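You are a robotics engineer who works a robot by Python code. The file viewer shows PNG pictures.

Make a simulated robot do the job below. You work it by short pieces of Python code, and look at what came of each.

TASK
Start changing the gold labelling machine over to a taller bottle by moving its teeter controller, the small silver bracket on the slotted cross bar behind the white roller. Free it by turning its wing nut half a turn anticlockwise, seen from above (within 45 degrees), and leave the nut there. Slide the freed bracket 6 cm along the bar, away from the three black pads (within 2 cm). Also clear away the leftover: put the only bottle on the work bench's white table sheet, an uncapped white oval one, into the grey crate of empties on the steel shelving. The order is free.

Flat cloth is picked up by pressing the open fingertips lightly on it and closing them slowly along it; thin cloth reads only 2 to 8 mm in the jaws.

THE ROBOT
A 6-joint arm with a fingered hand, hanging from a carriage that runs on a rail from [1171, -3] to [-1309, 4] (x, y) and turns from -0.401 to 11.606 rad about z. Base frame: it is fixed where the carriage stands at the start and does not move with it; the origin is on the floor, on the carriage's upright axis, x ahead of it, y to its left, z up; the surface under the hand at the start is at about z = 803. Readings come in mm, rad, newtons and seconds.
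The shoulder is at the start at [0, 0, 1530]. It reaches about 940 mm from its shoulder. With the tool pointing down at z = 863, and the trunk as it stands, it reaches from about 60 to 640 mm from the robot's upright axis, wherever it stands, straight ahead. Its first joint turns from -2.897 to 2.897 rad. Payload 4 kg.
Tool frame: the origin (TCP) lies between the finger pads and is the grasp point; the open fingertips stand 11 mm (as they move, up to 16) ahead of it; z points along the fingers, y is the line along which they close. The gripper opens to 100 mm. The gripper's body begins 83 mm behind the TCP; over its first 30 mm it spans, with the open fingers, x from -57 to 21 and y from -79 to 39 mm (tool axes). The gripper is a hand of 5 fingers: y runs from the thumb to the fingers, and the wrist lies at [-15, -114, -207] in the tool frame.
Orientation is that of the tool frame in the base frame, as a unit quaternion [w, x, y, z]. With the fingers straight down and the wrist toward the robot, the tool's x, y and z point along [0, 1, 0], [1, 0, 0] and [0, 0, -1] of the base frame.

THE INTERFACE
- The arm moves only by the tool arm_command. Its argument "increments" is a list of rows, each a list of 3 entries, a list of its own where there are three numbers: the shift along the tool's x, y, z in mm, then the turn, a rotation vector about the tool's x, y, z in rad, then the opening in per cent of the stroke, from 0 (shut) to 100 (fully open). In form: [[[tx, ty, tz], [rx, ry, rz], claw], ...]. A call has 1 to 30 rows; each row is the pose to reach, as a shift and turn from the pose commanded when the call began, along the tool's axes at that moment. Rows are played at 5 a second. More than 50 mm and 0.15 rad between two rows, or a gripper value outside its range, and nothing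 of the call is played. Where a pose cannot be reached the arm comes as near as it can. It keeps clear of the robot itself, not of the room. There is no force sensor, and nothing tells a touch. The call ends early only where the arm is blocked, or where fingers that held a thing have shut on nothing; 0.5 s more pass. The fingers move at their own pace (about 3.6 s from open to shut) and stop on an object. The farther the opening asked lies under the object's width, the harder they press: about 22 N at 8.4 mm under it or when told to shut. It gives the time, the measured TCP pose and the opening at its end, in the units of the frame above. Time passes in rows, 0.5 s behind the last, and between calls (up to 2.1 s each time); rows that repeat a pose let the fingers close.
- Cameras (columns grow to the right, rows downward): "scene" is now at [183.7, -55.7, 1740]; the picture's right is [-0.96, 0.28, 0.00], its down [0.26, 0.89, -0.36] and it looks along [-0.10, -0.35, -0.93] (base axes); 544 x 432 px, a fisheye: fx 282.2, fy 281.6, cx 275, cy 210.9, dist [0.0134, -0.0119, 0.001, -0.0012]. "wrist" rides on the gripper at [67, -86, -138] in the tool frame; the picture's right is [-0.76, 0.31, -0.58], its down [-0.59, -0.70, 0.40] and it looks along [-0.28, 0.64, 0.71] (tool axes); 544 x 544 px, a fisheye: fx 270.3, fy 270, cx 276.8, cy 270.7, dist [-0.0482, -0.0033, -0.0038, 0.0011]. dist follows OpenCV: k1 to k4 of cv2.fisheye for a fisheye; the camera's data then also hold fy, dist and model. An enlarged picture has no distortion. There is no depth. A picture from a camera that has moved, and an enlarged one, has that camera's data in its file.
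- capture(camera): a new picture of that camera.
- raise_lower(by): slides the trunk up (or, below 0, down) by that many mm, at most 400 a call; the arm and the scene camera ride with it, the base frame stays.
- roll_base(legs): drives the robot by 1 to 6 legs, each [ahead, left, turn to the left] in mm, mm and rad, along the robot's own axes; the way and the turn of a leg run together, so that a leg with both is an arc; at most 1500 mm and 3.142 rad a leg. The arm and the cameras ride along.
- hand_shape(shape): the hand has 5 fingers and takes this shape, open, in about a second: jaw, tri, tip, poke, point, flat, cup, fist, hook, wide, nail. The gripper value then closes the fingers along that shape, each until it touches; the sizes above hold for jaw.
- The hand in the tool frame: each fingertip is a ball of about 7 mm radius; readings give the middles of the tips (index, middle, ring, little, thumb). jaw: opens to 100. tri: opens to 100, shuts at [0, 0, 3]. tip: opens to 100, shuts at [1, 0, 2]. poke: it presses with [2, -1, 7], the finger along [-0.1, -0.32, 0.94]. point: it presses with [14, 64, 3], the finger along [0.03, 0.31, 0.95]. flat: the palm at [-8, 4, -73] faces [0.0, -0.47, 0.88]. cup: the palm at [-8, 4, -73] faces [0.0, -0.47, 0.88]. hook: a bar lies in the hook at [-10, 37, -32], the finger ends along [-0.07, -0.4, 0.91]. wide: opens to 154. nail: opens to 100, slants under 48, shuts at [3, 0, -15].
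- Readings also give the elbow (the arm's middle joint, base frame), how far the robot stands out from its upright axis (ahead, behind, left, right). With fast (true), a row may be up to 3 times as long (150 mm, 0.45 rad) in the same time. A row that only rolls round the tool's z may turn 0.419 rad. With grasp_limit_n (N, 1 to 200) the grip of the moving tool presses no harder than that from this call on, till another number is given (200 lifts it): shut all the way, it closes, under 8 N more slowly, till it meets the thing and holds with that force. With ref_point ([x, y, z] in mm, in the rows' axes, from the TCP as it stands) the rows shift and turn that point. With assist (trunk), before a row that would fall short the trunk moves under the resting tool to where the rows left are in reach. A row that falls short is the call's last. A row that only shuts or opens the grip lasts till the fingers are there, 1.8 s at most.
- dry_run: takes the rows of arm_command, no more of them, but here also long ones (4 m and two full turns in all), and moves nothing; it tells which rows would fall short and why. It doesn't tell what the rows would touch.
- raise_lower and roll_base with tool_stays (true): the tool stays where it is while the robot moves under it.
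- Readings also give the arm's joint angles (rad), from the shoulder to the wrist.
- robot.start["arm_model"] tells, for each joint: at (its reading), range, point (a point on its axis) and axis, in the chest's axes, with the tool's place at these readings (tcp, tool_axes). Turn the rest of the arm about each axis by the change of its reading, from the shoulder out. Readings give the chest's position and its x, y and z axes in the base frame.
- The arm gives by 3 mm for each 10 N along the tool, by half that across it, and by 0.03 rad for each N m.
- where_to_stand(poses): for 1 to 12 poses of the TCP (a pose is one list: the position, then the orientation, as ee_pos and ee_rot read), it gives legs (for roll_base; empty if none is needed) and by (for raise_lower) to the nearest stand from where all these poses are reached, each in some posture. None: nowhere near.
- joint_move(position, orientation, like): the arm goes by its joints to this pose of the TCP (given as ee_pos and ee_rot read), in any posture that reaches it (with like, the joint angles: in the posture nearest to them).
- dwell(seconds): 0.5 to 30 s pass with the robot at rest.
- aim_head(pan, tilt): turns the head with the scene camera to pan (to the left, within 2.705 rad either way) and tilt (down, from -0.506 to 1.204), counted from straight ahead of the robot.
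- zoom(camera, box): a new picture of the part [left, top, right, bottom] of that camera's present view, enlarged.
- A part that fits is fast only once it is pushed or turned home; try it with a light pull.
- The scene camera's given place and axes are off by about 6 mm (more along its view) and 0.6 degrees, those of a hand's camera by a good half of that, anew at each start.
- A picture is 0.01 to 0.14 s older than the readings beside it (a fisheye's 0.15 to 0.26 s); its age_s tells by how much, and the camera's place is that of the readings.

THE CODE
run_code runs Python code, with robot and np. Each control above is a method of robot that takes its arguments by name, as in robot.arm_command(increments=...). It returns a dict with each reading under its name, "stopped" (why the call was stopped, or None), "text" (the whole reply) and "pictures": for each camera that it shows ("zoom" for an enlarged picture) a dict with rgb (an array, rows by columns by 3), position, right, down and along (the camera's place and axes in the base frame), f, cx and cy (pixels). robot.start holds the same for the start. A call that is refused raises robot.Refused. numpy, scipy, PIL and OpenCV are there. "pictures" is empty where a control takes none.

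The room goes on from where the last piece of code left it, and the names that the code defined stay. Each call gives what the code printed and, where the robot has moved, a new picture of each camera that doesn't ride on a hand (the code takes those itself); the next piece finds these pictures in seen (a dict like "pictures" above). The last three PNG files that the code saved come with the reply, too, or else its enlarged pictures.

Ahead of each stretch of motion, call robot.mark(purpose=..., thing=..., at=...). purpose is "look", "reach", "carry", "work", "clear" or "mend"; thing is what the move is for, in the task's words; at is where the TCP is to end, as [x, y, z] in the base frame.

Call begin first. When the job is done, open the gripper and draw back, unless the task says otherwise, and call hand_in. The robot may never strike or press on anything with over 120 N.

Request:
begin()

```text
The code runs in /workdir/runs/start0.
time: 0.0
ee_pos: [296.0, -394.6, 982.5]
ee_rot: [0.0, 0.707, 0.707, 0.0]
finger_gap: 100.0
shape: jaw
fingertips: [[6.7, 55.7, 0.5], [-10.8, 56.4, 3.4], [-27.2, 56.2, 0.4], [-42.7, 53.0, -21.1], [-0.2, -58.7, 3.4]]
joint angles: [1.326, 0.4, 0.0, 1.26, -1.443, -0.942, 0.147]
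elbow: [42.7, -174.8, 1203.6]
trunk travel left (down, up): [-483.0, 117.0]
robot x, y, heading: [-0.7, -1.1, -0.0]
stands out: [367.0, 94.0, 94.0, 463.0]
chest position: [0.6, -0.3, 1529.8]
chest axes: [[1.0, 0.0, 0.0], [0.0, 1.0, 0.0], [0.0, 0.0, 1.0]]
head pan, tilt: [-1.855, 1.201]
at 0 s; pictures: scene
```

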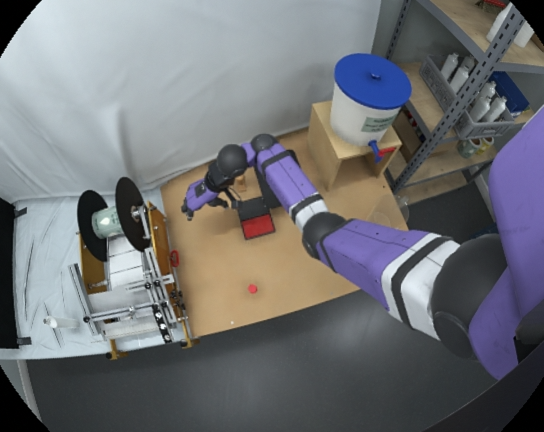

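```python
from PIL import Image
import json
print(robot.start.keys())
print(robot.start['arm_model'])
p=robot.start['pictures']['scene']
print({k:v for k,v in p.items() if k!='rgb'})
def save(p,name): Image.fromarray(p['rgb']).save(name)
z1=robot.zoom(camera='scene',box=[10,165,210,365])['pictures']['zoom']; save(z1,'z1.png')
print({k:v for k,v in z1.items() if k!='rgb'}, z1['rgb'].shape)
z2=robot.zoom(camera='scene',box=[390,10,544,180])['pictures']['zoom']; save(z2,'z2.png')
w=robot.capture(camera='wrist')['pictures']['wrist']; save(w,'w.png')
```

```text
dict_keys(['stopped', 'text', 'time', 'ee_pos', 'ee_rot', 'finger_gap', 'shape', 'fingertips', 'joint angles', 'elbow', 'trunk travel left (down, up)', 'robot x, y, heading', 'stands out', 'chest position', 'chest axes', 'head pan, tilt', 'pictures', 'arm_model'])
{'at': [1.32628, 0.39968, 0.0, 1.25978, -1.44356, -0.94213, 0.14608], 'range': [[-2.86234, 2.86234], [-1.15192, 2.16421], [0.0, 0.0], [0.03491, 2.56563], [-1.46608, 1.46608], [-2.00713, 2.00713], [-3.00197, 3.00197]], 'point': [[0.0, 0.0, 102.8], [0.0, 0.0, 0.0], [10.5, -42.0, -102.6], [43.3, -173.7, -327.3], [104.4, -418.2, -342.5], [182.0, -409.0, -341.6], [224.0, -409.1, -397.6]], 'axis': [[0.0, 0.0, -1.0], [-0.9702, -0.2422, 0.0], [0.0, 0.0, 0.0], [-0.9702, -0.2422, 0.0], [0.0215, -0.086, -0.9961], [0.1162, -0.9893, 0.0879], [0.6013, -0.0004, -0.799]], 'slides': [False, False, False, False, False, False, False], 'tcp': [296.1, -394.1, -548.6], 'tool_axes': [[0.0001, 1.0, -0.0004], [1.0, -0.0001, -0.0006], [-0.0006, -0.0004, -1.0]]}
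{'position': array([ 183.7,  -55.7, 1740. ]), 'right': array([-0.9596,  0.2814,  0.    ]), 'down': array([ 0.2623,  0.8944, -0.3624]), 'along': array([-0.102 , -0.3477, -0.932 ]), 'f': 282.2, 'cx': 275.0, 'cy': 210.9, 'fy': 281.6, 'dist': array([ 0.0134, -0.0119,  0.001 , -0.0012]), 'model': 'fisheye', 'age_s': 0.186}
{'position': array([ 183.7,  -55.7, 1740. ]), 'right': array([-0.9596,  0.2814,  0.    ]), 'down': array([ 0.2623,  0.8944, -0.3624]), 'along': array([-0.102 , -0.3477, -0.932 ]), 'f': 384.8, 'cx': 634.8, 'cy': 132.8, 'age_s': 0.186} (544, 544, 3)
at 0 s; pictures: z1.png, z2.png, w.png
```

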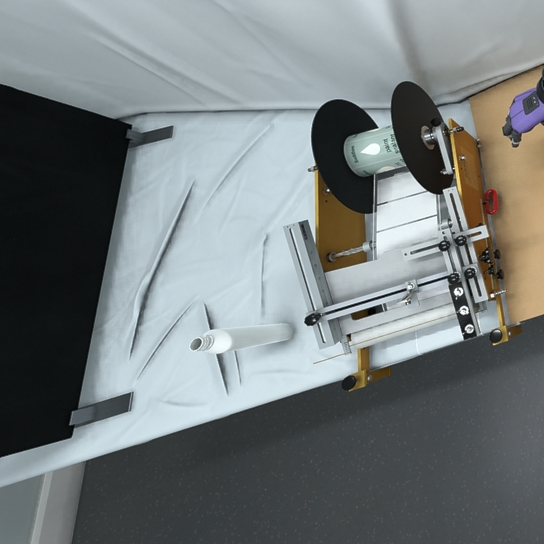

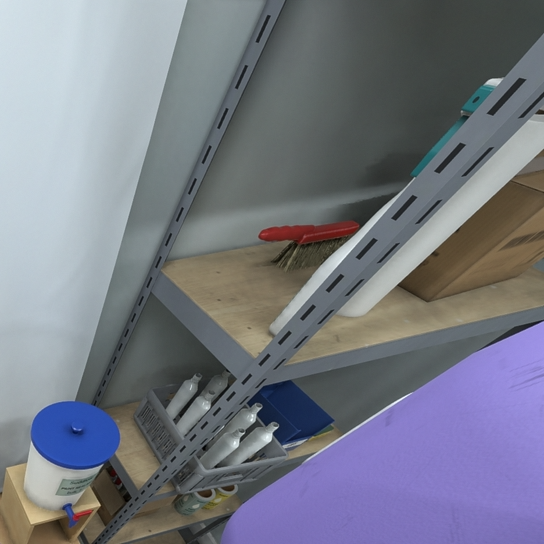

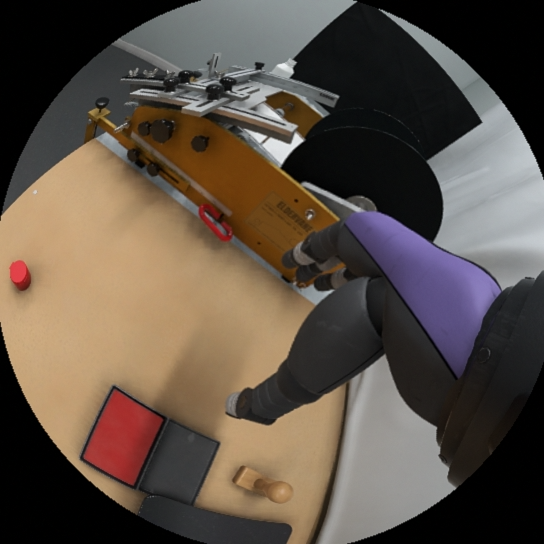

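```python
import cv2
from scipy.spatial.transform import Rotation as Rot
np.set_printoptions(precision=3,suppress=True,linewidth=150)
P={}
def ray(p,u,v):
    if p.get('model')=='fisheye':
        K=np.array([[p['f'],0,p['cx']],[0,p['fy'],p['cy']],[0,0,1.]])
        xd=(u-p['cx'])/p['f']; yd=(v-p['cy'])/p['fy']; td=np.hypot(xd,yd); t=td; k=p['dist']
        for _ in range(30):
            t=td/(1+k[0]*t**2+k[1]*t**4+k[2]*t**6+k[3]*t**8)
        d=np.array([np.sin(t)*xd/max(td,1e-9),np.sin(t)*yd/max(td,1e-9),np.cos(t)])
    else:
        d=np.array([(u-p['cx'])/p['f'],(v-p['cy'])/p.get('fy',p['f']),1.])
    d=d[0]*np.array(p['right'])+d[1]*np.array(p['down'])+d[2]*np.array(p['along'])
    return np.array(p['position'],float),d/np.linalg.norm(d)
def atz(p,u,v,z):
    o,d=ray(p,u,v); return o+d*(z-o[2])/d[2]
def proj(p,X):
    d=np.array(X,float)-p['position']; x,y,z=d@p['right'],d@p['down'],d@p['along']
    if p.get('model')=='fisheye':
        r=np.hypot(x,y); t=np.arctan2(r,z); k=p['dist']; td=t*(1+k[0]*t**2+k[1]*t**4+k[2]*t**6+k[3]*t**8)
        return np.array([p['cx']+p['f']*td*x/r,p['cy']+p['fy']*td*y/r])
    return np.array([p['cx']+p['f']*x/z,p['cy']+p.get('fy',p['f'])*y/z])
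def tri(*obs):
    A=np.zeros((3,3));b=np.zeros(3);rs=[]
    for p,u,v in obs:
        o,d=ray(p,u,v);M=np.eye(3)-np.outer(d,d);A+=M;b+=M@o;rs.append((M,o))
    X=np.linalg.solve(A,b)
    return X,[round(float(np.linalg.norm(M@(X-o))),1) for M,o in rs]
def Z(name,box,cam='scene',scale=1):
    p=robot.zoom(camera=cam,box=[float(b) for b in box])['pictures']['zoom'];P[name]=p
    im=Image.fromarray(p['rgb'])
    if scale!=1: im=im.resize((im.width*scale,im.height*scale),Image.LANCZOS)
    im.save(name+'.png');return p
def C(name,cam):
    p=robot.capture(camera=cam)['pictures'][cam];P[name]=p;save(p,name+'.png');return p
P['z1']=z1;P['z2']=z2;P['w0']=w;P['s0']=robot.start['pictures']['scene']
Z('a1',[80,255,190,365]);Z('a2',[415,40,535,160]);Z('a3',[150,30,300,130],'wrist')
```

```text
at 0 s; pictures: a1.png, a2.png, a3.png
```

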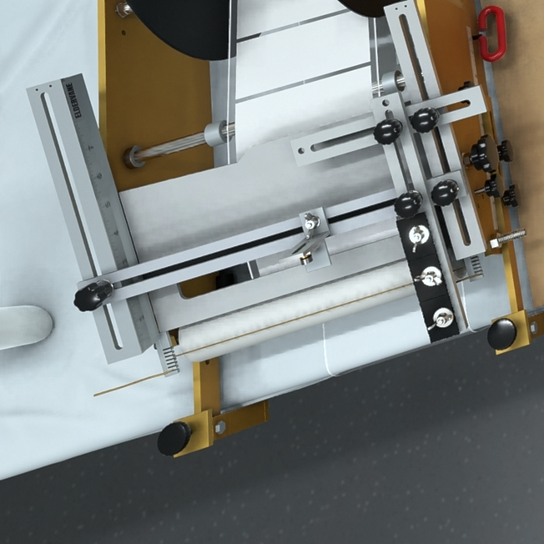

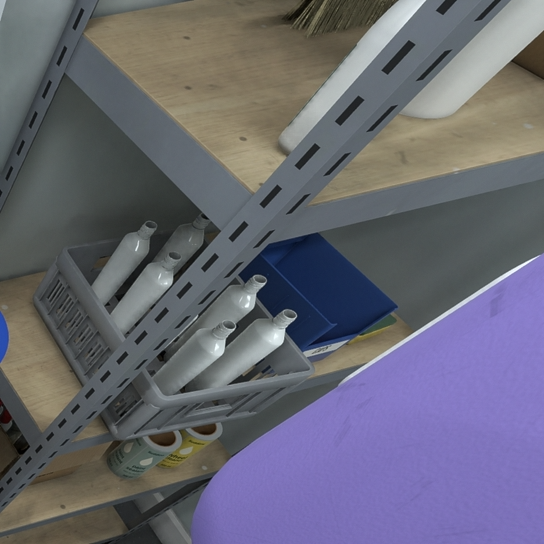

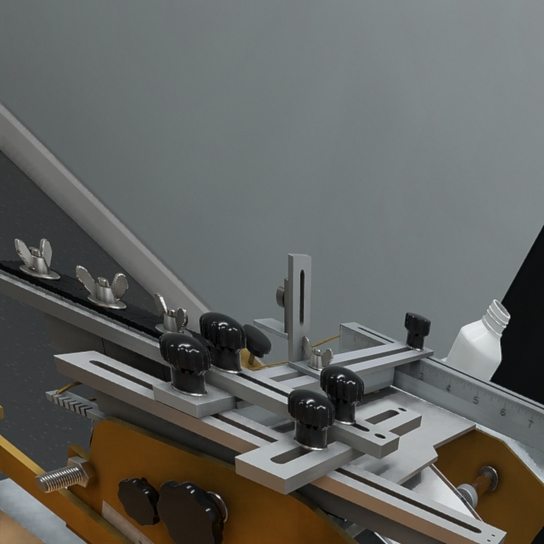

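```python
X,e=tri((P['a1'],312,222),(P['a3'],318,357));print('nut',X,e)
print('left knob',tri((P['a1'],92,297),(P['a3'],418,318)))
print('pad nuts',tri((P['a1'],442,318),(P['a3'],36,256)),tri((P['a1'],431,276),(P['a3'],104,286)))
print('bottle mouth',tri((P['z1'],196,344),(P['a3'],501,308)))
u=proj(P['s0'],X);print(u)
Z('a4',[u[0]-20,u[1]-17,u[0]+20,u[1]+23],scale=2)
u=proj(P['w0'],X);print(u)
Z('a5',[u[0]-25,u[1]-30,u[0]+20,u[1]+15],'wrist',scale=2)
```

```text
nut [ 592.633 -172.052  961.106] [4.1, 4.1]
left knob (array([ 763.704, -164.585,  969.777]), [5.2, 5.2])
pad nuts (array([509.615, -67.888, 931.087]), [3.8, 3.8]) (array([ 508.753, -102.356,  944.967]), [3.9, 3.9])
bottle mouth (array([ 947.32 , -179.815,  983.378]), [5.5, 5.5])
[130.381 307.798]
[217.009  74.867]
at 0 s; pictures: a4.png, a5.png
```

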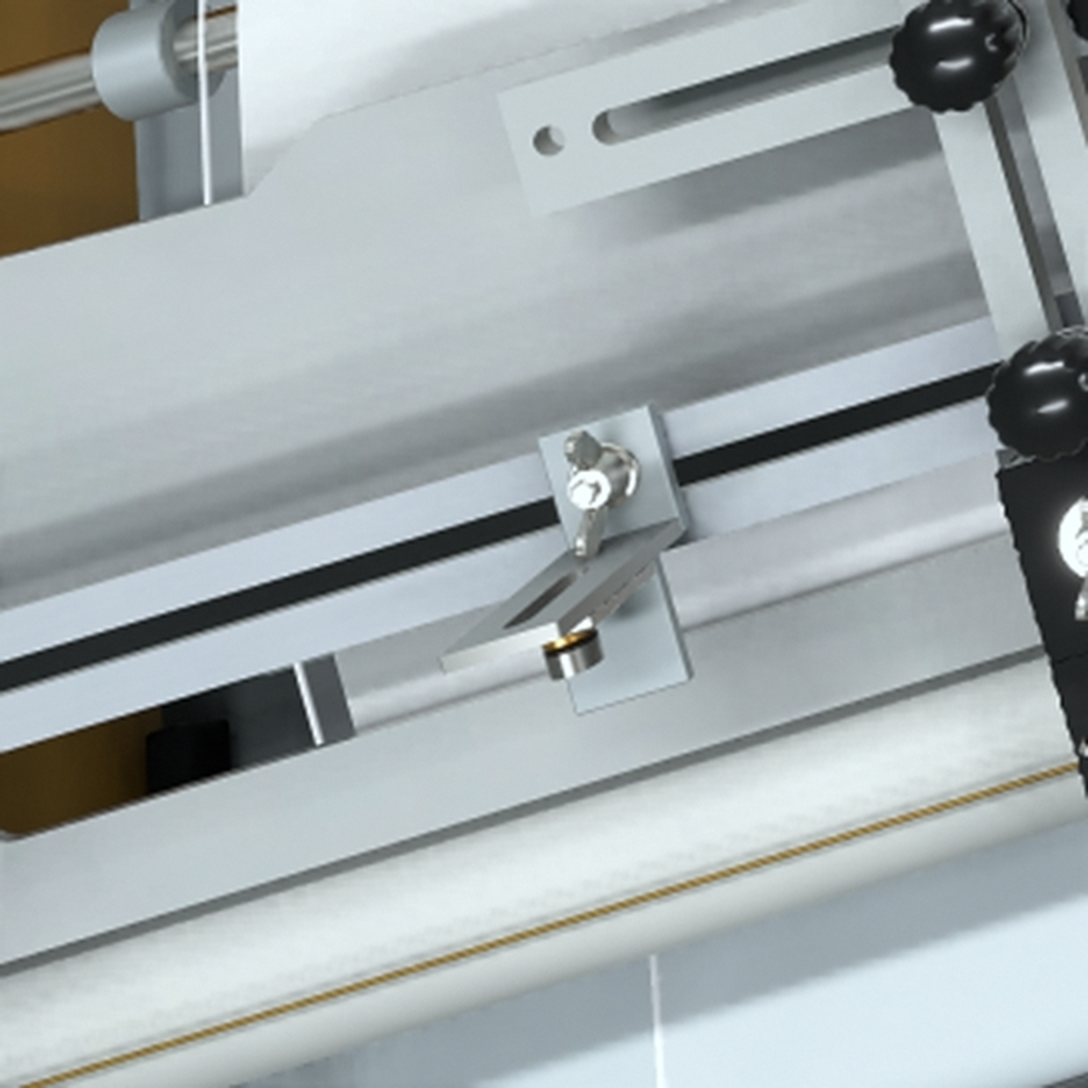

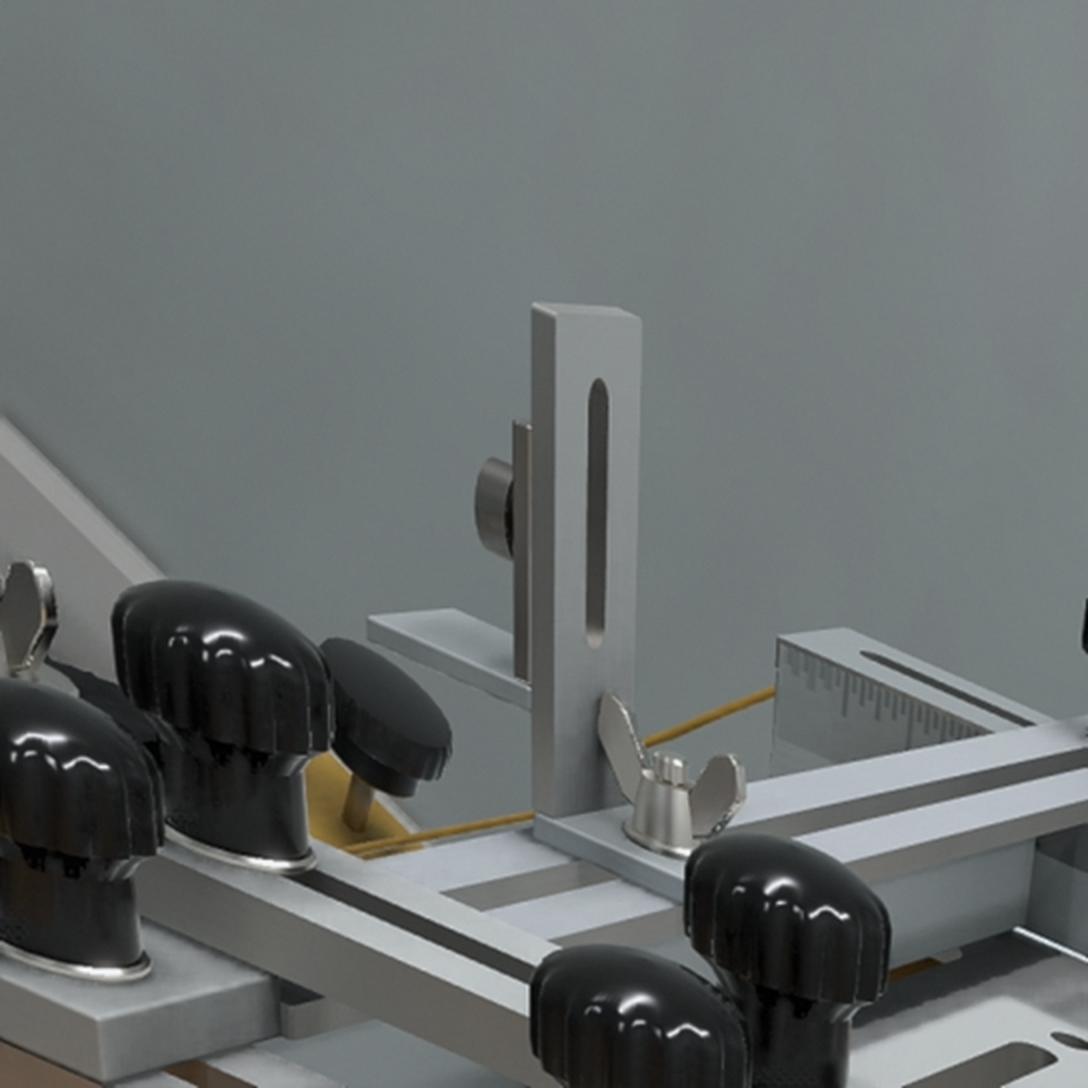

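```python
f={'top-x+y':((532,303),(561,634)),'top-x-y':((555,316),(556,622)),'top+x-y':((641,318),(440,659)),'top+x+y':((620,307),(444,671)),
'bot-x-y':((553,819),(678,517)),'bot-x+y':((535,813),(682,530)),'stud':((670,757),(585,491)),'tong-x':((368,617),(690,679)),'tong+x':((453,608),(578,714)),
'wing+y':((612,693),(582,548)),'wing-y':((730,757),(574,440)),'washer':((660,838),(612,471))}
for k,(a,b) in f.items():
    print(k,*tri((P['a5'],a[0]/2,a[1]/2),(P['a4'],b[0]/2,b[1]/2)))
AM=robot.start['arm_model']
q0=np.array(AM['at']);rng=np.array(AM['range']);pts=np.array(AM['point']);axs=np.array(AM['axis'])
def fk(q,full=False):
    R=np.eye(3);t=np.zeros(3);js=[]
    for i in range(7):
        js.append(R@pts[i]+t)
        if i==2: continue
        a=axs[i]/np.linalg.norm(axs[i]);Ri=Rot.from_rotvec(a*(q[i]-q0[i])).as_matrix()
        t=t+R@(pts[i]-Ri@pts[i]);R=R@Ri
    p=R@np.array(AM['tcp'])+t;Rt=R@np.array(AM['tool_axes']).T
    return (p,Rt,np.array(js)) if full else (p,Rt)
print(fk(np.zeros(7),True))
print(P['w0']['position'])
Z('a6',[60,160,200,300],scale=2)
```

```text
top-x+y [ 584.835 -143.774  991.581] [3.6, 3.6]
top-x-y [ 585.346 -146.057  992.15 ] [3.9, 3.9]
top+x-y [ 604.55  -146.009  992.506] [4.2, 4.2]
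top+x+y [ 604.251 -143.78   991.836] [4.0, 4.0]
bot-x-y [ 584.963 -162.522  951.086] [4.0, 4.0]
bot-x+y [ 585.03  -160.231  949.955] [4.0, 4.0]
stud [ 593.963 -169.847  963.592] [3.9, 3.9]
tong-x [ 584.745 -134.633  952.446] [4.2, 4.2]
tong+x [ 604.169 -134.575  952.654] [4.3, 4.3]
wing+y [ 595.27  -160.371  963.454] [3.8, 3.8]
wing-y [ 591.55  -177.795  970.05 ] [3.6, 3.6]
washer [ 592.797 -172.705  956.114] [3.6, 3.6]
(array([ -33.18 ,   15.016, -932.997]), array([[-0.   ,  0.799, -0.602],
       [ 1.   ,  0.   , -0.   ],
       [ 0.   , -0.602, -0.799]]), array([[   0.   ,    0.   ,  102.8  ],
       [   0.   ,    0.   ,    0.   ],
       [  -0.044,    0.015, -111.36 ],
       [  37.546,   -0.056, -371.163],
       [   0.09 ,    0.001, -620.846],
       [   0.117,    0.007, -698.995],
       [  -0.002,   -0.048, -768.995]]))
[ 209.1 -327.6 1118.6]
at 0 s; pictures: a6.png
```

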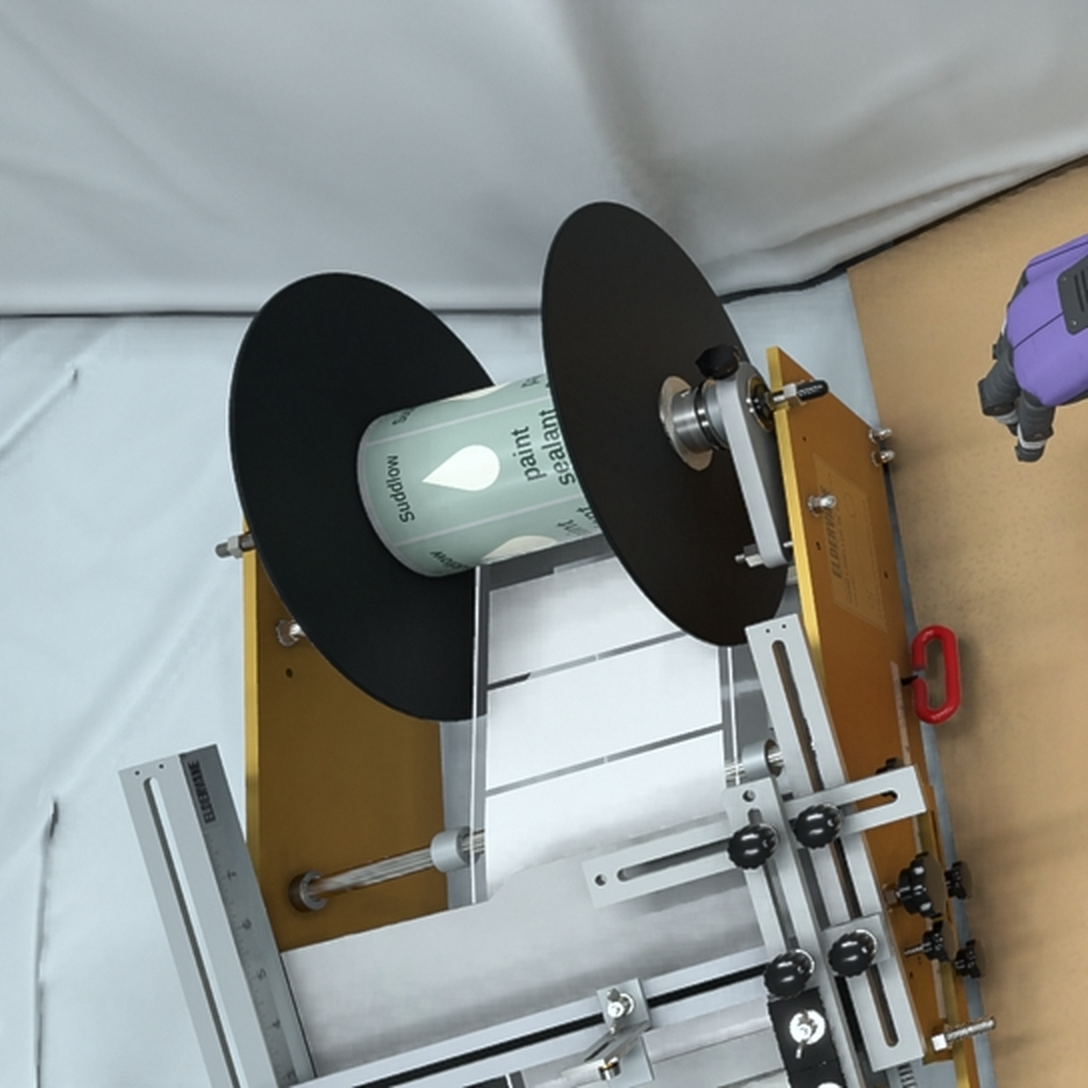

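```python
Z('c1',[415,45,525,155],scale=2);Z('c2',[365,90,505,230],scale=2);Z('b1',[38,298,88,348],scale=2)
```

```text
at 0 s; pictures: c1.png, c2.png, b1.png
```

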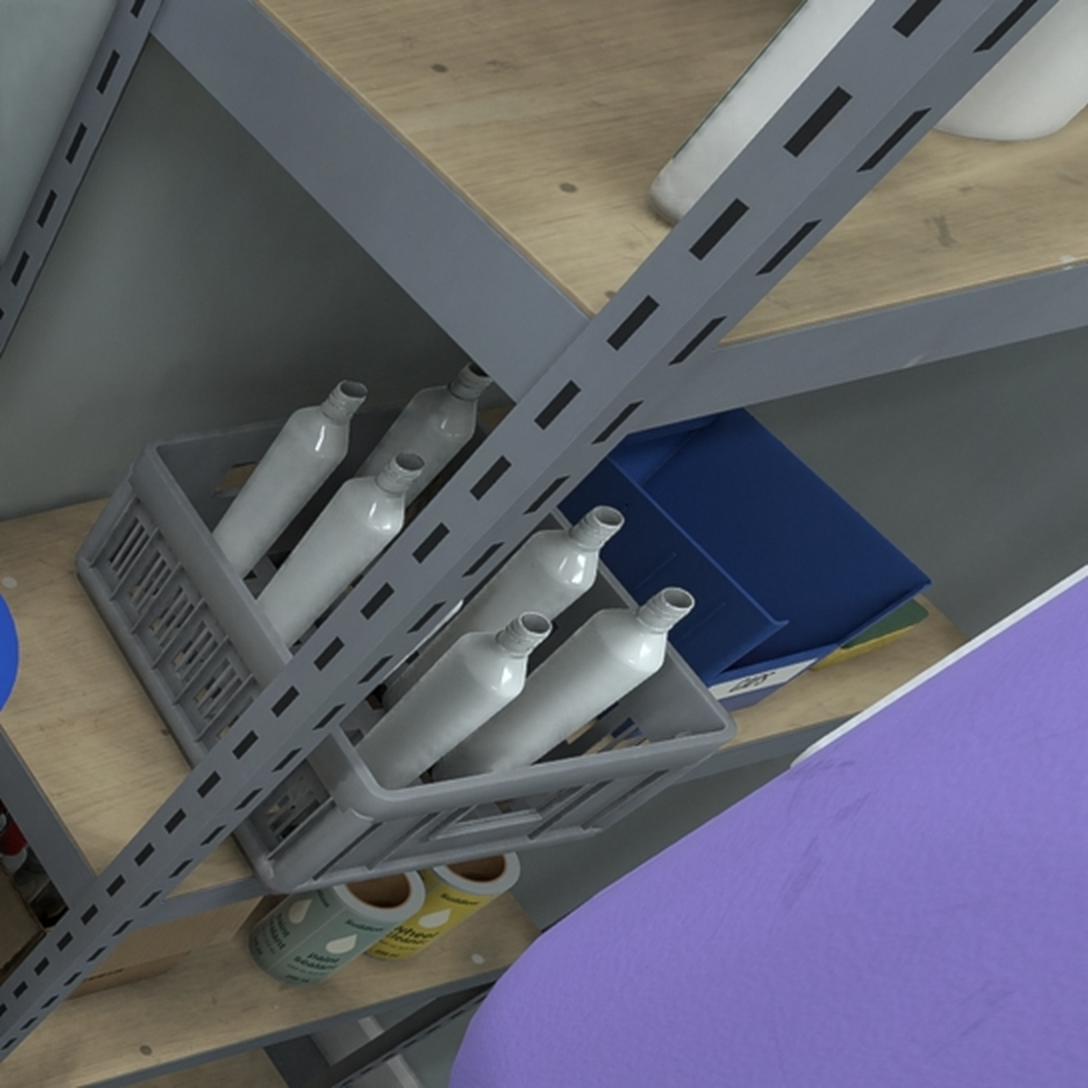

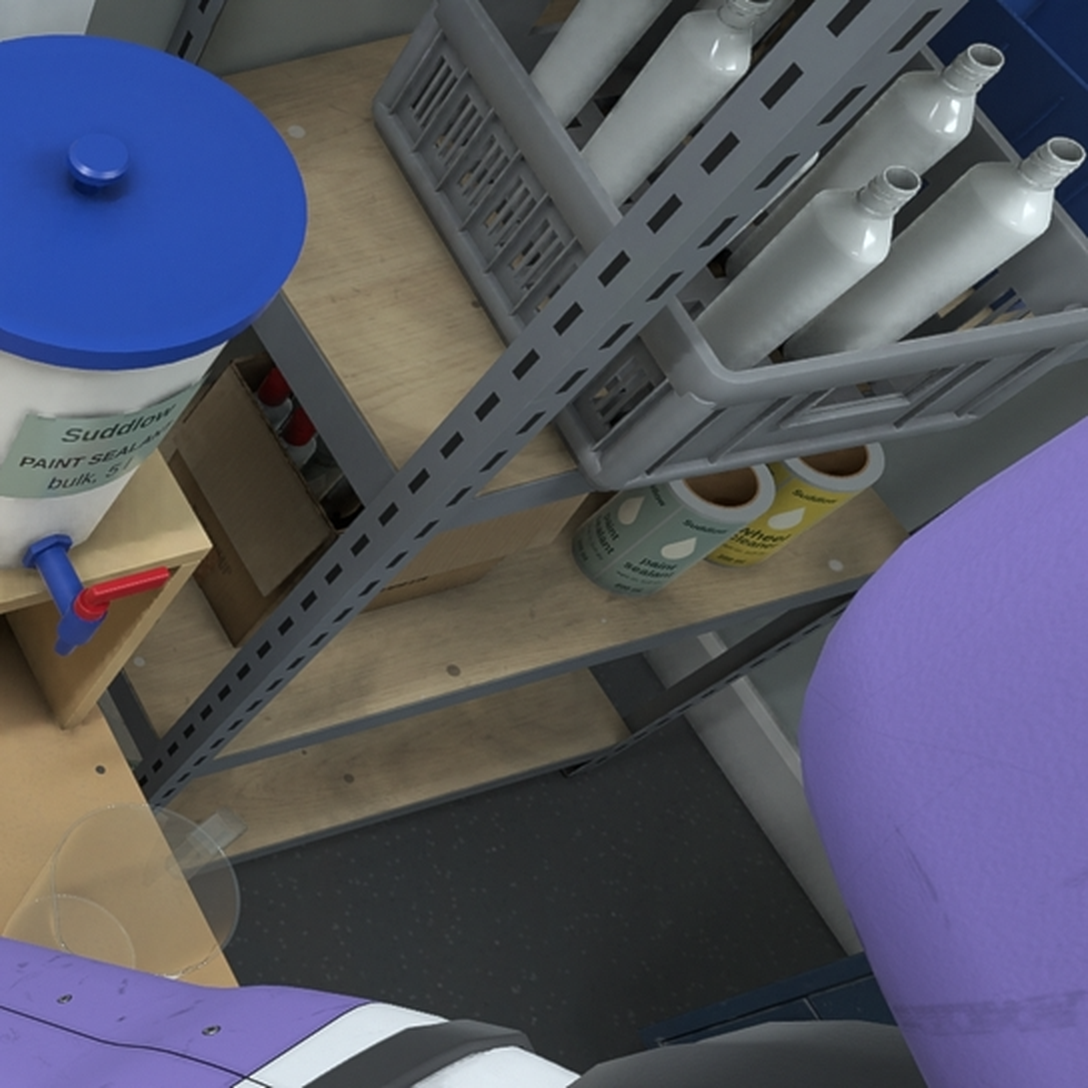

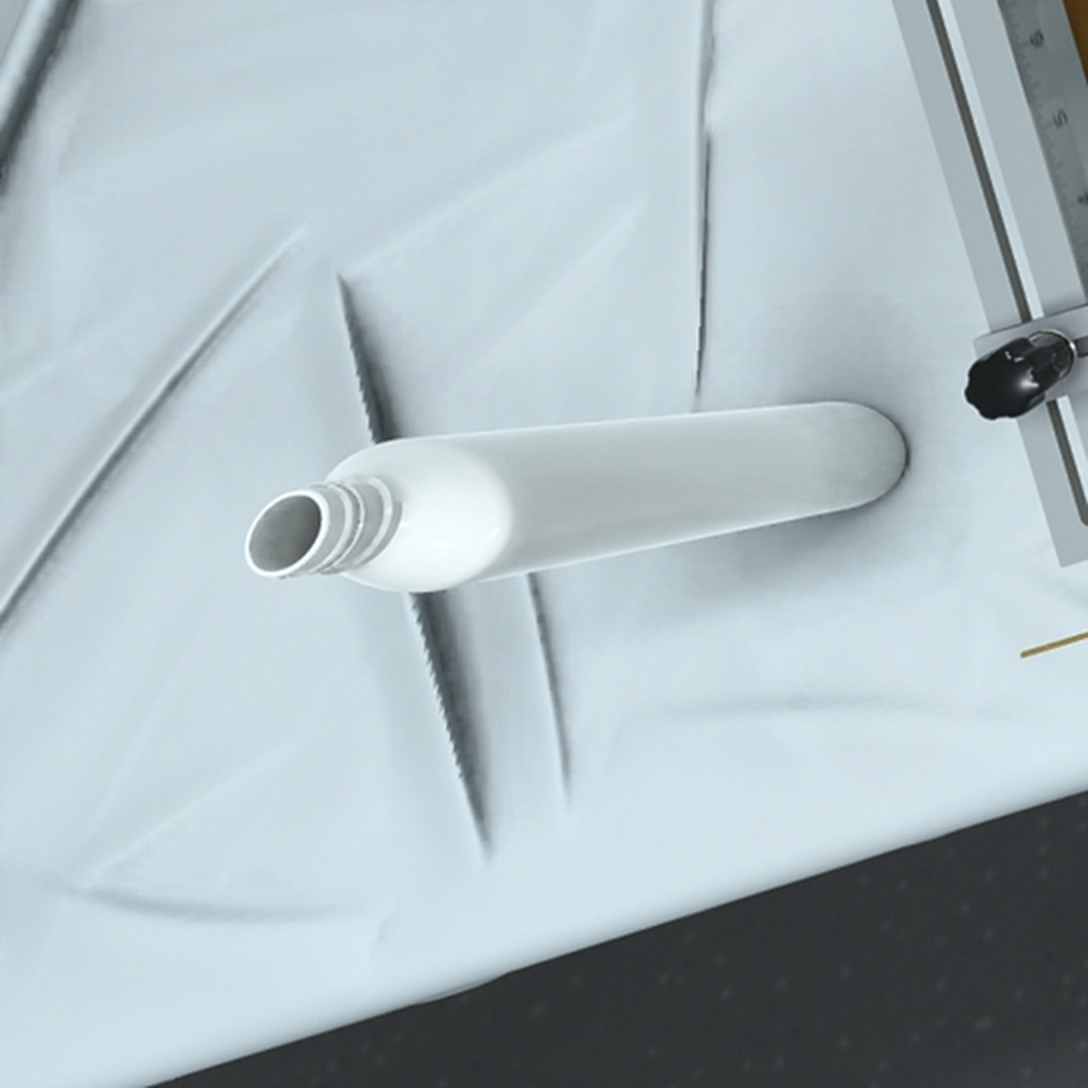

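```python
def atplane(p,u,v,n,X0):
    o,d=ray(p,u,v);n=np.array(n,float);return o+d*((np.array(X0)-o)@n)/(d@n)
ft=atz(P['c2'],577/2,775/2,0);print('foot',ft)
for nm,pp,u,v in [('shelf top front','c1',140,903),('shelf top front2','c1',800,728),('upper top','c1',722,347),('upper beam bottom','c1',630,433),('crate bottom FL','c1',280,893),('crate rim FL','c1',375,797),('crate rim FR','c1',735,725)]:
    print(nm,atplane(P[pp],u/2,v/2,[0,1,0],ft))
print('bottle base near',atz(P['b1'],908/2,450/2,803),atz(P['b1'],835/2,402/2,806),atz(P['b1'],850/2,507/2,806))
print('mouth',atz(P['b1'],287/2,533/2,983),atz(P['b1'],287/2,533/2,1000))
print('reel hub',tri((P['a6'],686/2,420/2),(P['w0'],362,207)))
from scipy.optimize import least_squares
act=[0,1,3,4,5,6]
def ik(p,R,base=(0,0,0),cz=1530,seed=None,tries=1):
    Rb=Rot.from_euler('z',base[2]).as_matrix()
    pl=Rb.T@(np.array(p)-[base[0],base[1],cz]);Rl=Rb.T@R
    def res(x):
        q=np.zeros(7);q[act]=x;a,b=fk(q)
        return np.r_[a-pl,200*Rot.from_matrix(b@Rl.T).as_rotvec()]
    out=[];rs=np.random.RandomState(0)
    for k in range(tries):
        x0=np.clip(np.array(seed)[act],rng[act,0]+1e-3,rng[act,1]-1e-3) if (k==0 and seed is not None) else rs.uniform(rng[act,0],rng[act,1])
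        s=least_squares(res,x0,bounds=(rng[act,0],rng[act,1]),max_nfev=60)
        if np.linalg.norm(s.fun)<1:
            q=np.zeros(7);q[act]=s.x
            if not any(np.abs(q-o).max()<0.02 for o in out): out.append(q)
    return out
R0=np.array([[0,1,0],[1,0,0],[0,0,-1.]]).T
def Rh(yaw,pitch,roll=0):
    # yaw: azimuth of tool y (deg); pitch: tool y dips down
    return Rot.from_euler('z',yaw,degrees=True).as_matrix()@Rot.from_euler('x',roll,degrees=True).as_matrix()@Rot.from_euler('y',pitch,degrees=True).as_matrix()@R0
nut=np.array([593,-172,962.])
for yaw in [0,45,90,135,180,-135,-90,-45]:
  for bx in [350,600,800]:
    R=Rh(yaw,30);p=nut-R@[14,62,-3]
    s=ik(p,R,(bx,0,0),1530,q0,6)
    print(yaw,bx,'cam',(p+R@[67,-86,-138]-nut).round(),[x.round(2).tolist() for x in s])
```

```text
foot [-1482.759  -455.69      0.   ]
shelf top front [-596.766 -455.69   956.638]
shelf top front2 [-1248.932  -455.69    962.153]
upper top [-623.083 -455.69  1376.475]
upper beam bottom [-618.936 -455.69  1335.836]
crate bottom FL [-771.212 -455.69   906.881]
crate rim FL [-751.725 -455.69  1030.899]
crate rim FR [-1133.207  -455.69    997.6  ]
bottle base near [ 920.934 -169.344  803.   ] [ 943.353 -191.822  806.   ] [ 937.24  -156.217  806.   ]
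mouth [ 944.074 -174.381  983.   ] [ 926.998 -171.715 1000.   ]
reel hub (array([ 525.209, -459.368,  974.168]), [2.3, 2.3])
0 350 cam [-61.  53. 191.] [[0.72, -0.21, 0.0, 2.11, 0.34, -1.82, -1.04]]
0 600 cam [-61.  53. 191.] [[1.71, -0.41, 0.0, 2.26, 0.4, -1.89, -2.09]]
0 800 cam [-61.  53. 191.] [[2.43, -0.09, 0.0, 1.98, 0.19, -2.0, -2.61]]
45 350 cam [-80.  -5. 191.] [[0.7, -0.09, 0.0, 1.99, 0.37, -1.91, -1.83]]
45 600 cam [-80.  -5. 191.] [[1.59, -0.36, 0.0, 2.22, 0.22, -1.96, -2.59]]
45 800 cam [-80.  -5. 191.] []
90 350 cam [-53. -61. 191.] [[0.63, -0.02, 0.0, 1.91, 0.25, -1.98, -2.44]]
90 600 cam [-53. -61. 191.] []
90 800 cam [-53. -61. 191.] []
135 350 cam [  5. -80. 191.] []
135 600 cam [  5. -80. 191.] [[1.39, -0.46, 0.0, 2.29, -0.2, -1.93, 2.72]]
135 800 cam [  5. -80. 191.] [[2.37, -0.32, 0.0, 2.19, -0.39, -1.9, 1.93]]
180 350 cam [ 61. -53. 191.] [[0.48, -0.09, 0.0, 1.99, -0.13, -2.01, 2.78]]
180 600 cam [ 61. -53. 191.] [[1.55, -0.58, 0.0, 2.36, -0.54, -1.81, 2.13]]
180 800 cam [ 61. -53. 191.] [[2.53, -0.4, 0.0, 2.25, -0.37, -1.76, 0.97]]
-135 350 cam [ 80.   5. 191.] [[0.51, -0.2, 0.0, 2.1, -0.32, -1.95, 2.15]]
-135 600 cam [ 80.   5. 191.] [[2.02, -0.68, 0.0, 2.4, -0.83, -1.63, 1.16]]
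-135 800 cam [ 80.   5. 191.] [[2.55, -0.37, 0.0, 2.23, 0.14, -1.74, -0.33]]
-90 350 cam [ 53.  61. 191.] [[0.64, -0.3, 0.0, 2.18, -0.4, -1.83, 1.31]]
-90 600 cam [ 53.  61. 191.] [[1.65, -0.67, 0.0, 2.39, 0.34, -1.6, -0.42]]
-90 800 cam [ 53.  61. 191.] [[2.56, -0.24, 0.0, 2.14, 0.39, -1.84, -1.36]]
-45 350 cam [ -5.  80. 191.] [[0.71, -0.32, 0.0, 2.19, -0.05, -1.75, 0.12]]
-45 600 cam [ -5.  80. 191.] [[1.71, -0.52, 0.0, 2.33, 0.55, -1.76, -1.46]]
-45 800 cam [ -5.  80. 191.] [[2.52, -0.13, 0.0, 2.04, 0.34, -1.94, -2.05]]
at 0 s; pictures: none, as the robot has not moved
```

```python
for cz in [1530,1630]:
 for yaw,pitch in [(0,30),(20,30),(20,36),(35,30)]:
  R=Rh(yaw,pitch)
  for bx in [700,780]:
    for dz in [0,80]:
      p=nut-R@[14,62,-3]+[-dz*.4,-dz*.3,dz]
      s=ik(p,R,(bx,0,0),cz,[2,-.2,0,2,.3,-1.9,-2.4],1)
      print(cz,yaw,pitch,bx,dz,[x.round(2).tolist() for x in s])
R=Rh(20,30);p=nut-R@[14,62,-3]+[-35,-30,95];print(p)
for cz in [1530,1630]:
 q=q0
 for bx in range(0,801,100):
    s=ik(p,R,(bx,0,0),cz,q,1)
    if s:q=s[0]
    print(cz,bx,[x.round(2).tolist() for x in s], (fk(q,True)[2][3]+[bx,0,cz]).round())
```

```text
1530 0 30 700 0 [[2.15, -0.28, 0.0, 2.16, 0.27, -1.96, -2.41]]
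1530 0 30 700 80 []
1530 0 30 780 0 [[2.39, -0.13, 0.0, 2.03, 0.2, -2.0, -2.58]]
1530 0 30 780 80 []
1530 20 30 700 0 [[2.1, -0.27, 0.0, 2.15, 0.19, -1.98, -2.63]]
1530 20 30 700 80 []
1530 20 30 780 0 [[2.34, -0.13, 0.0, 2.03, 0.12, -2.01, -2.81]]
1530 20 30 780 80 []
1530 20 36 700 0 [[2.08, -0.33, 0.0, 2.21, 0.04, -1.89, -2.46]]
1530 20 36 700 80 []
1530 20 36 780 0 [[2.33, -0.19, 0.0, 2.1, 0.02, -1.92, -2.7]]
1530 20 36 780 80 []
1530 35 30 700 0 [[2.06, -0.27, 0.0, 2.15, 0.13, -1.99, -2.8]]
1530 35 30 700 80 []
1530 35 30 780 0 []
1530 35 30 780 80 []
1630 0 30 700 0 [[1.97, -0.22, 0.0, 1.8, 1.03, -1.7, -3.0]]
1630 0 30 700 80 [[2.19, -0.18, 0.0, 2.01, 0.29, -1.92, -2.47]]
1630 0 30 780 0 [[2.27, -0.1, 0.0, 1.7, 0.73, -1.71, -3.0]]
1630 0 30 780 80 [[2.39, -0.03, 0.0, 1.86, 0.24, -1.93, -2.62]]
1630 20 30 700 0 []
1630 20 30 700 80 [[2.15, -0.17, 0.0, 2.01, 0.2, -1.94, -2.69]]
1630 20 30 780 0 []
1630 20 30 780 80 [[2.36, -0.03, 0.0, 1.86, 0.14, -1.95, -2.84]]
1630 20 36 700 0 [[1.9, -0.31, 0.0, 1.89, 0.62, -1.59, -2.87]]
1630 20 36 700 80 [[2.14, -0.24, 0.0, 2.07, 0.04, -1.85, -2.52]]
1630 20 36 780 0 [[2.28, -0.21, 0.0, 1.81, 0.2, -1.61, -2.83]]
1630 20 36 780 80 [[2.35, -0.1, 0.0, 1.95, 0.03, -1.86, -2.72]]
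1630 35 30 700 0 []
1630 35 30 700 80 [[2.12, -0.18, 0.0, 2.01, 0.13, -1.95, -2.86]]
1630 35 30 780 0 []
1630 35 30 780 80 [[2.33, -0.04, 0.0, 1.87, 0.06, -1.95, -3.0]]
[ 510.923 -234.033 1085.402]
1530 0 [] [  43. -174. 1203.]
1530 100 [] [ 143. -174. 1203.]
1530 200 [] [ 243. -174. 1203.]
1530 300 [] [ 343. -174. 1203.]
1530 400 [] [ 443. -174. 1203.]
1530 500 [] [ 543. -174. 1203.]
1530 600 [] [ 643. -174. 1203.]
1530 700 [] [ 743. -174. 1203.]
1530 800 [] [ 843. -174. 1203.]
1630 0 [[0.53, 0.69, 0.0, 0.85, -0.72, -1.43, -0.17]] [ 229. -135. 1369.]
1630 100 [] [ 329. -135. 1369.]
1630 200 [] [ 429. -135. 1369.]
1630 300 [] [ 529. -135. 1369.]
1630 400 [[1.0, -0.22, 0.0, 2.1, 0.41, -1.88, -1.74]] [ 376.   38. 1260.]
1630 500 [[1.37, -0.3, 0.0, 2.16, 0.38, -1.9, -2.08]] [ 485.   72. 1264.]
1630 600 [[1.8, -0.27, 0.0, 2.14, 0.28, -1.95, -2.41]] [ 614.   61. 1262.]
1630 700 [[2.15, -0.15, 0.0, 2.03, 0.18, -1.99, -2.67]] [ 709.   14. 1257.]
1630 800 [[2.39, 0.03, 0.0, 1.84, 0.12, -1.99, -2.85]] [ 764.  -33. 1260.]
at 0 s; pictures: none, as the robot has not moved
```

```python
q=q0
for bx in range(0,601,100):
    s=ik([296,-394.6,982.5],R0,(bx,0,0),1530,q,1)
    if s:q=s[0]
    print(bx,[x.round(2).tolist() for x in s], (fk(q,True)[2][3:5]+[bx,0,1530]).round().tolist())
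for cz in [1570,1600]:
 for yaw,pitch,roll in [(0,28,-10),(10,28,-10),(10,30,-8)]:
  R=Rh(yaw,pitch,roll)
  for bx in [780]:
    for d in [[0,0,0],[60,0,0],[-30,0,70],[-30,0,100]]:
      p=nut-R@[14,62,-3]+d
      s=ik(p,R,(bx,0,0),cz,[2,-.2,0,2,.3,-1.9,-2.4],1)
      print(cz,yaw,pitch,roll,bx,d,[x.round(2).tolist() for x in s])
for uv in [(600,203),(545,300),(735,645),(570,450)]:
    print(atplane(P['a6'],uv[0]/2,uv[1]/2,[1,0,0],[525,0,0]))
for nm,a,b in [('k1',(408,204),(222,322)),('k2',(387,131),(342,375)),('k3',(425,119),(311,400)),('k4',(444,191),(184,343)),('sub end',(291,140),(421,414))]:
    print(nm,tri((P['a1'],*a),(P['a3'],*b)))
```

```text
0 [[1.33, 0.4, 0.0, 1.26, -1.45, -0.94, 0.15]] [[43.0, -174.0, 1203.0], [104.0, -419.0, 1189.0]]
100 [] [[143.0, -174.0, 1203.0], [204.0, -419.0, 1189.0]]
200 [] [[243.0, -174.0, 1203.0], [304.0, -419.0, 1189.0]]
300 [] [[343.0, -174.0, 1203.0], [404.0, -419.0, 1189.0]]
400 [] [[443.0, -174.0, 1203.0], [504.0, -419.0, 1189.0]]
500 [] [[543.0, -174.0, 1203.0], [604.0, -419.0, 1189.0]]
600 [] [[643.0, -174.0, 1203.0], [704.0, -419.0, 1189.0]]
1570 0 28 -10 780 [0, 0, 0] []
1570 0 28 -10 780 [60, 0, 0] []
1570 0 28 -10 780 [-30, 0, 70] []
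1570 0 28 -10 780 [-30, 0, 100] []
1570 10 28 -10 780 [0, 0, 0] []
1570 10 28 -10 780 [60, 0, 0] []
1570 10 28 -10 780 [-30, 0, 70] []
1570 10 28 -10 780 [-30, 0, 100] []
1570 10 30 -8 780 [0, 0, 0] []
1570 10 30 -8 780 [60, 0, 0] []
1570 10 30 -8 780 [-30, 0, 70] []
1570 10 30 -8 780 [-30, 0, 100] []
1600 0 28 -10 780 [0, 0, 0] []
1600 0 28 -10 780 [60, 0, 0] []
1600 0 28 -10 780 [-30, 0, 70] []
1600 0 28 -10 780 [-30, 0, 100] []
1600 10 28 -10 780 [0, 0, 0] []
1600 10 28 -10 780 [60, 0, 0] []
1600 10 28 -10 780 [-30, 0, 70] []
1600 10 28 -10 780 [-30, 0, 100] []
1600 10 30 -8 780 [0, 0, 0] []
1600 10 30 -8 780 [60, 0, 0] []
1600 10 30 -8 780 [-30, 0, 70] []
1600 10 30 -8 780 [-30, 0, 100] []
[ 525.    -554.507 1045.723]
[ 525.    -468.135 1103.412]
[ 525.    -334.575  945.782]
[ 525.    -395.317 1091.688]
k1 (array([ 507.32 , -160.867,  975.07 ]), [3.4, 3.4])
k2 (array([ 506.856, -219.798,  998.635]), [3.0, 3.0])
k3 (array([ 477.733, -221.836,  992.736]), [3.0, 3.0])
k4 (array([ 479.098, -162.914,  969.314]), [2.8, 2.8])
sub end (array([ 592.792, -239.51 ,  982.177]), [3.6, 3.6])
at 0 s; pictures: none, as the robot has not moved
```

```python
axn=axs/np.maximum(np.linalg.norm(axs,axis=1,keepdims=True),1e-9)
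TCP0=np.array(AM['tcp']);TA0=Rot.from_matrix(np.array(AM['tool_axes']).T).as_matrix()
def skew(a): return np.array([[0,-a[2],a[1]],[a[2],0,-a[0]],[-a[1],a[0],0]])
SK=[skew(a) for a in axn]
def fkb(Q):
    n=len(Q);R=np.tile(np.eye(3),(n,1,1));t=np.zeros((n,3));JP=[];JA=[]
    for k,i in enumerate(act):
        JP.append(R@pts[i]+t);JA.append(R@axn[i])
        th=(Q[:,k]-q0[i])[:,None,None]
        Ri=np.eye(3)+np.sin(th)*SK[i]+(1-np.cos(th))*(SK[i]@SK[i])
        t=t+np.einsum('nij,nj->ni',R,pts[i]-Ri@pts[i]);R=R@Ri
    p=R@TCP0+t;JP=np.stack(JP,1);JA=np.stack(JA,1)
    J=np.concatenate([np.cross(JA,p[:,None]-JP),200*JA],2).transpose(0,2,1)
    return p,R@TA0,J,JP
lo,hi=rng[act,0],rng[act,1]
def ikall(p,R,base=(0,0,0),cz=1530,n=24,seed=None,slack=0,it=40):
    Rb=Rot.from_euler('z',base[2]).as_matrix()
    pl=Rb.T@(np.array(p,float)-[base[0],base[1],cz]);Rl=Rb.T@R
    Q=np.random.RandomState(1).uniform(lo,hi,(n,6)) if seed is None else np.array(seed,float).reshape(-1,6).copy()
    for k in range(it):
        a,b,J,_=fkb(Q)
        e=np.concatenate([pl-a,200*Rot.from_matrix(Rl@b.transpose(0,2,1)).as_rotvec()],1)
        if np.abs(e).max()<0.02:break
        lam=(30 if k<10 else 3)**2
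        dq=np.linalg.solve(J.transpose(0,2,1)@J+lam*np.eye(6),J.transpose(0,2,1)@e[...,None])[...,0]
        dq/=np.maximum(1,np.abs(dq).max(1,keepdims=True)/0.5)
        Q=np.clip(Q+dq,lo-slack,hi+slack)
    out=[]
    for q,ee,j in zip(Q,e,J):
        if np.linalg.norm(ee)<0.7 and not any(np.abs(q-o[0]).max()<0.05 for o in out):
            out.append((q,float(np.minimum(q-lo,hi-q).min()),float(np.linalg.svd(j)[1][-1])))
    return sorted(out,key=lambda o:-o[1])
def fm(s): return [(o[0].round(2).tolist(),round(o[1],2),round(o[2])) for o in s]
import time;t=time.time()
for yaw,pitch,roll in [(0,28,-10),(0,28,0),(0,36,0),(30,36,0),(45,25,0),(60,20,0),(90,15,0),(90,25,0),(120,20,0)]:
  R=Rh(yaw,pitch,roll)
  for bx in [200,350,600,780]:
    for cz in [1530,1590,1645]:
      s=ikall(nut-R@[14,62,-3],R,(bx,0,0),cz)
      if s: print((yaw,pitch,roll),bx,cz,fm(s))
print(time.time()-t)
```

```text
(0, 28, -10) 200 1530 [([0.55, 0.05, 1.85, -0.58, -1.69, 0.0], 0.32, 20)]
(0, 28, -10) 200 1590 [([0.24, 0.1, 1.6, 1.14, -1.43, -1.4], 0.33, 18)]
(0, 28, -10) 200 1645 [([0.35, 0.02, 1.51, 0.42, -1.3, -0.78], 0.7, 31)]
(0, 28, -10) 350 1530 [([0.77, -0.33, 2.19, -0.22, -1.64, -0.57], 0.37, 17)]
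(0, 28, -10) 350 1590 [([0.51, -0.32, 2.01, 0.61, -1.44, -1.15], 0.56, 5)]
(0, 28, -10) 350 1645 [([0.66, -0.33, 1.84, 0.14, -1.28, -0.81], 0.72, 28)]
(0, 28, -10) 600 1530 [([1.58, -0.47, 2.32, 1.0, -1.76, -2.57], 0.25, 31)]
(0, 28, -10) 600 1645 [([2.42, -0.43, 1.9, -1.17, -1.32, -1.27], 0.29, 18)]
(0, 28, -10) 780 1590 [([2.35, -0.12, 1.85, 1.02, -1.85, 2.91], 0.09, 35)]
(0, 28, 0) 200 1530 [([0.46, 0.09, 1.79, 0.4, -1.75, -0.86], 0.26, 27)]
(0, 28, 0) 200 1590 [([0.74, 0.22, 1.45, -1.42, -1.46, 0.68], 0.04, 22)]
(0, 28, 0) 200 1645 [([0.64, 0.09, 1.43, -0.48, -1.37, -0.16], 0.64, 27)]
(0, 28, 0) 350 1530 [([0.7, -0.22, 2.11, 0.47, -1.79, -1.16], 0.21, 34)]
(0, 28, 0) 350 1590 [([0.56, -0.14, 1.88, 1.24, -1.66, -1.79], 0.23, 16)]
(0, 28, 0) 350 1645 [([1.05, -0.19, 1.72, -0.87, -1.39, -0.18], 0.59, 19)]
(0, 28, 0) 600 1530 [([1.72, -0.39, 2.24, 0.48, -1.91, -2.18], 0.1, 48)]
(0, 28, 0) 600 1590 [([1.59, -0.36, 2.04, 0.95, -1.76, -2.53], 0.24, 28)]
(0, 28, 0) 780 1590 [([2.36, -0.12, 1.83, 0.42, -1.85, -2.77], 0.16, 39)]
(0, 28, 0) 780 1645 [([2.24, -0.02, 1.55, 1.13, -1.71, 2.92], 0.08, 13)]
(0, 36, 0) 200 1530 [([0.49, 0.16, 1.71, 0.03, -1.85, -0.52], 0.15, 41)]
(0, 36, 0) 200 1590 [([0.48, 0.15, 1.54, 0.08, -1.68, -0.56], 0.33, 16)]
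(0, 36, 0) 200 1645 [([0.52, 0.16, 1.36, -0.13, -1.5, -0.39], 0.5, 10)]
(0, 36, 0) 350 1530 [([0.73, -0.16, 2.07, 0.04, -1.89, -0.76], 0.11, 46)]
(0, 36, 0) 350 1590 [([0.72, -0.18, 1.91, 0.08, -1.71, -0.8], 0.3, 21)]
(0, 36, 0) 350 1645 [([0.86, -0.16, 1.72, -0.47, -1.54, -0.39], 0.47, 4)]
(0, 36, 0) 600 1530 [([1.69, -0.43, 2.28, 0.06, -1.85, -1.75], 0.16, 40)]
(0, 36, 0) 600 1590 [([1.65, -0.44, 2.1, 0.19, -1.66, -1.83], 0.34, 15)]
(0, 36, 0) 600 1645 [([1.81, -0.43, 1.92, -0.24, -1.5, -1.57], 0.51, 11)]
(0, 36, 0) 780 1530 [([2.37, -0.18, 2.09, 0.04, -1.92, -2.4], 0.09, 48)]
(0, 36, 0) 780 1590 [([2.36, -0.21, 1.92, 0.08, -1.73, -2.43], 0.27, 24)]
(0, 36, 0) 780 1645 [([2.65, -0.05, 1.61, -1.41, -1.56, -1.24], 0.06, 3)]
(30, 36, 0) 200 1530 [([0.48, 0.21, 1.64, 0.05, -1.84, -1.06], 0.16, 39)]
(30, 36, 0) 200 1590 [([0.47, 0.2, 1.47, 0.15, -1.67, -1.14], 0.34, 14)]
(30, 36, 0) 200 1645 [([0.53, 0.22, 1.28, -0.19, -1.49, -0.86], 0.52, 12)]
(30, 36, 0) 350 1530 [([0.71, -0.11, 2.02, 0.05, -1.9, -1.28], 0.1, 47)]
(30, 36, 0) 350 1590 [([0.69, -0.14, 1.86, 0.11, -1.72, -1.33], 0.29, 23)]
(30, 36, 0) 350 1645 [([0.9, -0.08, 1.63, -0.83, -1.55, -0.6], 0.46, 3)]
(30, 36, 0) 600 1530 [([1.61, -0.42, 2.27, 0.05, -1.86, -2.18], 0.15, 42)]
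(30, 36, 0) 600 1590 [([1.58, -0.43, 2.09, 0.14, -1.68, -2.24], 0.33, 16)]
(30, 36, 0) 600 1645 [([1.72, -0.41, 1.92, -0.24, -1.51, -2.0], 0.49, 9)]
(30, 36, 0) 780 1530 [([2.31, -0.2, 2.11, 0.02, -1.92, -2.85], 0.09, 49)]
(30, 36, 0) 780 1590 [([2.31, -0.22, 1.94, 0.03, -1.73, -2.86], 0.14, 24)]
(30, 36, 0) 780 1645 [([2.48, -0.19, 1.74, -0.63, -1.57, -2.37], 0.39, 0), ([2.04, -0.08, 1.64, 1.34, -1.58, 2.37], 0.12, 0)]
(45, 25, 0) 200 1530 [([0.46, 0.26, 1.57, 0.82, -1.84, -2.04], 0.16, 36)]
(45, 25, 0) 200 1645 [([0.74, 0.3, 1.13, -0.94, -1.31, -0.6], 0.52, 49)]
(45, 25, 0) 350 1530 [([0.72, -0.07, 1.97, 0.61, -1.94, -2.08], 0.07, 52)]
(45, 25, 0) 350 1590 [([0.64, -0.03, 1.74, 1.08, -1.81, -2.5], 0.2, 31)]
(45, 25, 0) 600 1590 [([1.57, -0.3, 1.98, 0.53, -1.87, -2.88], 0.13, 41)]
(45, 25, 0) 600 1645 [([1.43, -0.21, 1.73, 1.17, -1.75, 2.89], 0.11, 21)]
(60, 20, 0) 200 1530 [([0.48, 0.35, 1.42, 1.03, -1.92, -2.53], 0.09, 40)]
(60, 20, 0) 200 1645 [([0.78, 0.41, 0.92, -1.06, -1.24, -0.8], 0.41, 70)]
(60, 20, 0) 350 1590 [([0.69, 0.04, 1.63, 1.1, -1.9, -2.81], 0.11, 41)]
(60, 20, 0) 600 1645 [([1.47, -0.2, 1.69, 0.79, -1.81, 2.96], 0.04, 28)]
(90, 15, 0) 200 1530 [([0.48, 0.5, 1.13, 0.96, -1.99, -3.0], 0.0, 39)]
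(90, 15, 0) 200 1590 [([0.75, 0.69, 0.54, -1.34, -1.29, -1.03], 0.13, 44)]
(90, 15, 0) 200 1645 [([0.72, 0.69, 0.38, -0.88, -1.2, -1.48], 0.35, 29)]
(90, 15, 0) 780 1645 [([2.26, -0.02, 1.48, -0.89, -1.88, -2.92], 0.08, 33)]
(90, 25, 0) 200 1530 [([0.44, 0.38, 1.39, 0.61, -1.91, -2.59], 0.1, 44)]
(90, 25, 0) 200 1590 [([0.69, 0.57, 0.85, -1.45, -1.41, -0.82], 0.01, 55)]
(90, 25, 0) 200 1645 [([0.65, 0.48, 0.83, -0.91, -1.36, -1.34], 0.56, 53)]
(90, 25, 0) 350 1590 [([0.61, 0.03, 1.66, 0.62, -1.87, -2.79], 0.14, 41)]
(90, 25, 0) 780 1590 [([2.26, -0.19, 1.88, -0.44, -1.89, 2.88], 0.12, 43)]
(90, 25, 0) 780 1645 [([2.36, -0.12, 1.64, -0.97, -1.75, -2.96], 0.04, 19)]
(120, 20, 0) 200 1530 [([0.41, 0.47, 1.21, 0.48, -1.96, -2.97], 0.03, 51)]
(120, 20, 0) 200 1590 [([0.62, 0.71, 0.55, -1.26, -1.44, -1.47], 0.2, 43)]
(120, 20, 0) 200 1645 [([0.58, 0.65, 0.5, -0.72, -1.37, -1.97], 0.46, 36)]
(120, 20, 0) 350 1645 [([0.51, 0.16, 1.3, 0.8, -1.78, 2.87], 0.13, 20)]
(120, 20, 0) 600 1645 [([1.47, -0.28, 1.76, -0.58, -1.79, -2.98], 0.02, 25)]
(120, 20, 0) 780 1590 [([2.25, -0.21, 1.89, -0.92, -1.92, 2.84], 0.09, 43)]
1.4662010669708252
at 0 s; pictures: none, as the robot has not moved
```

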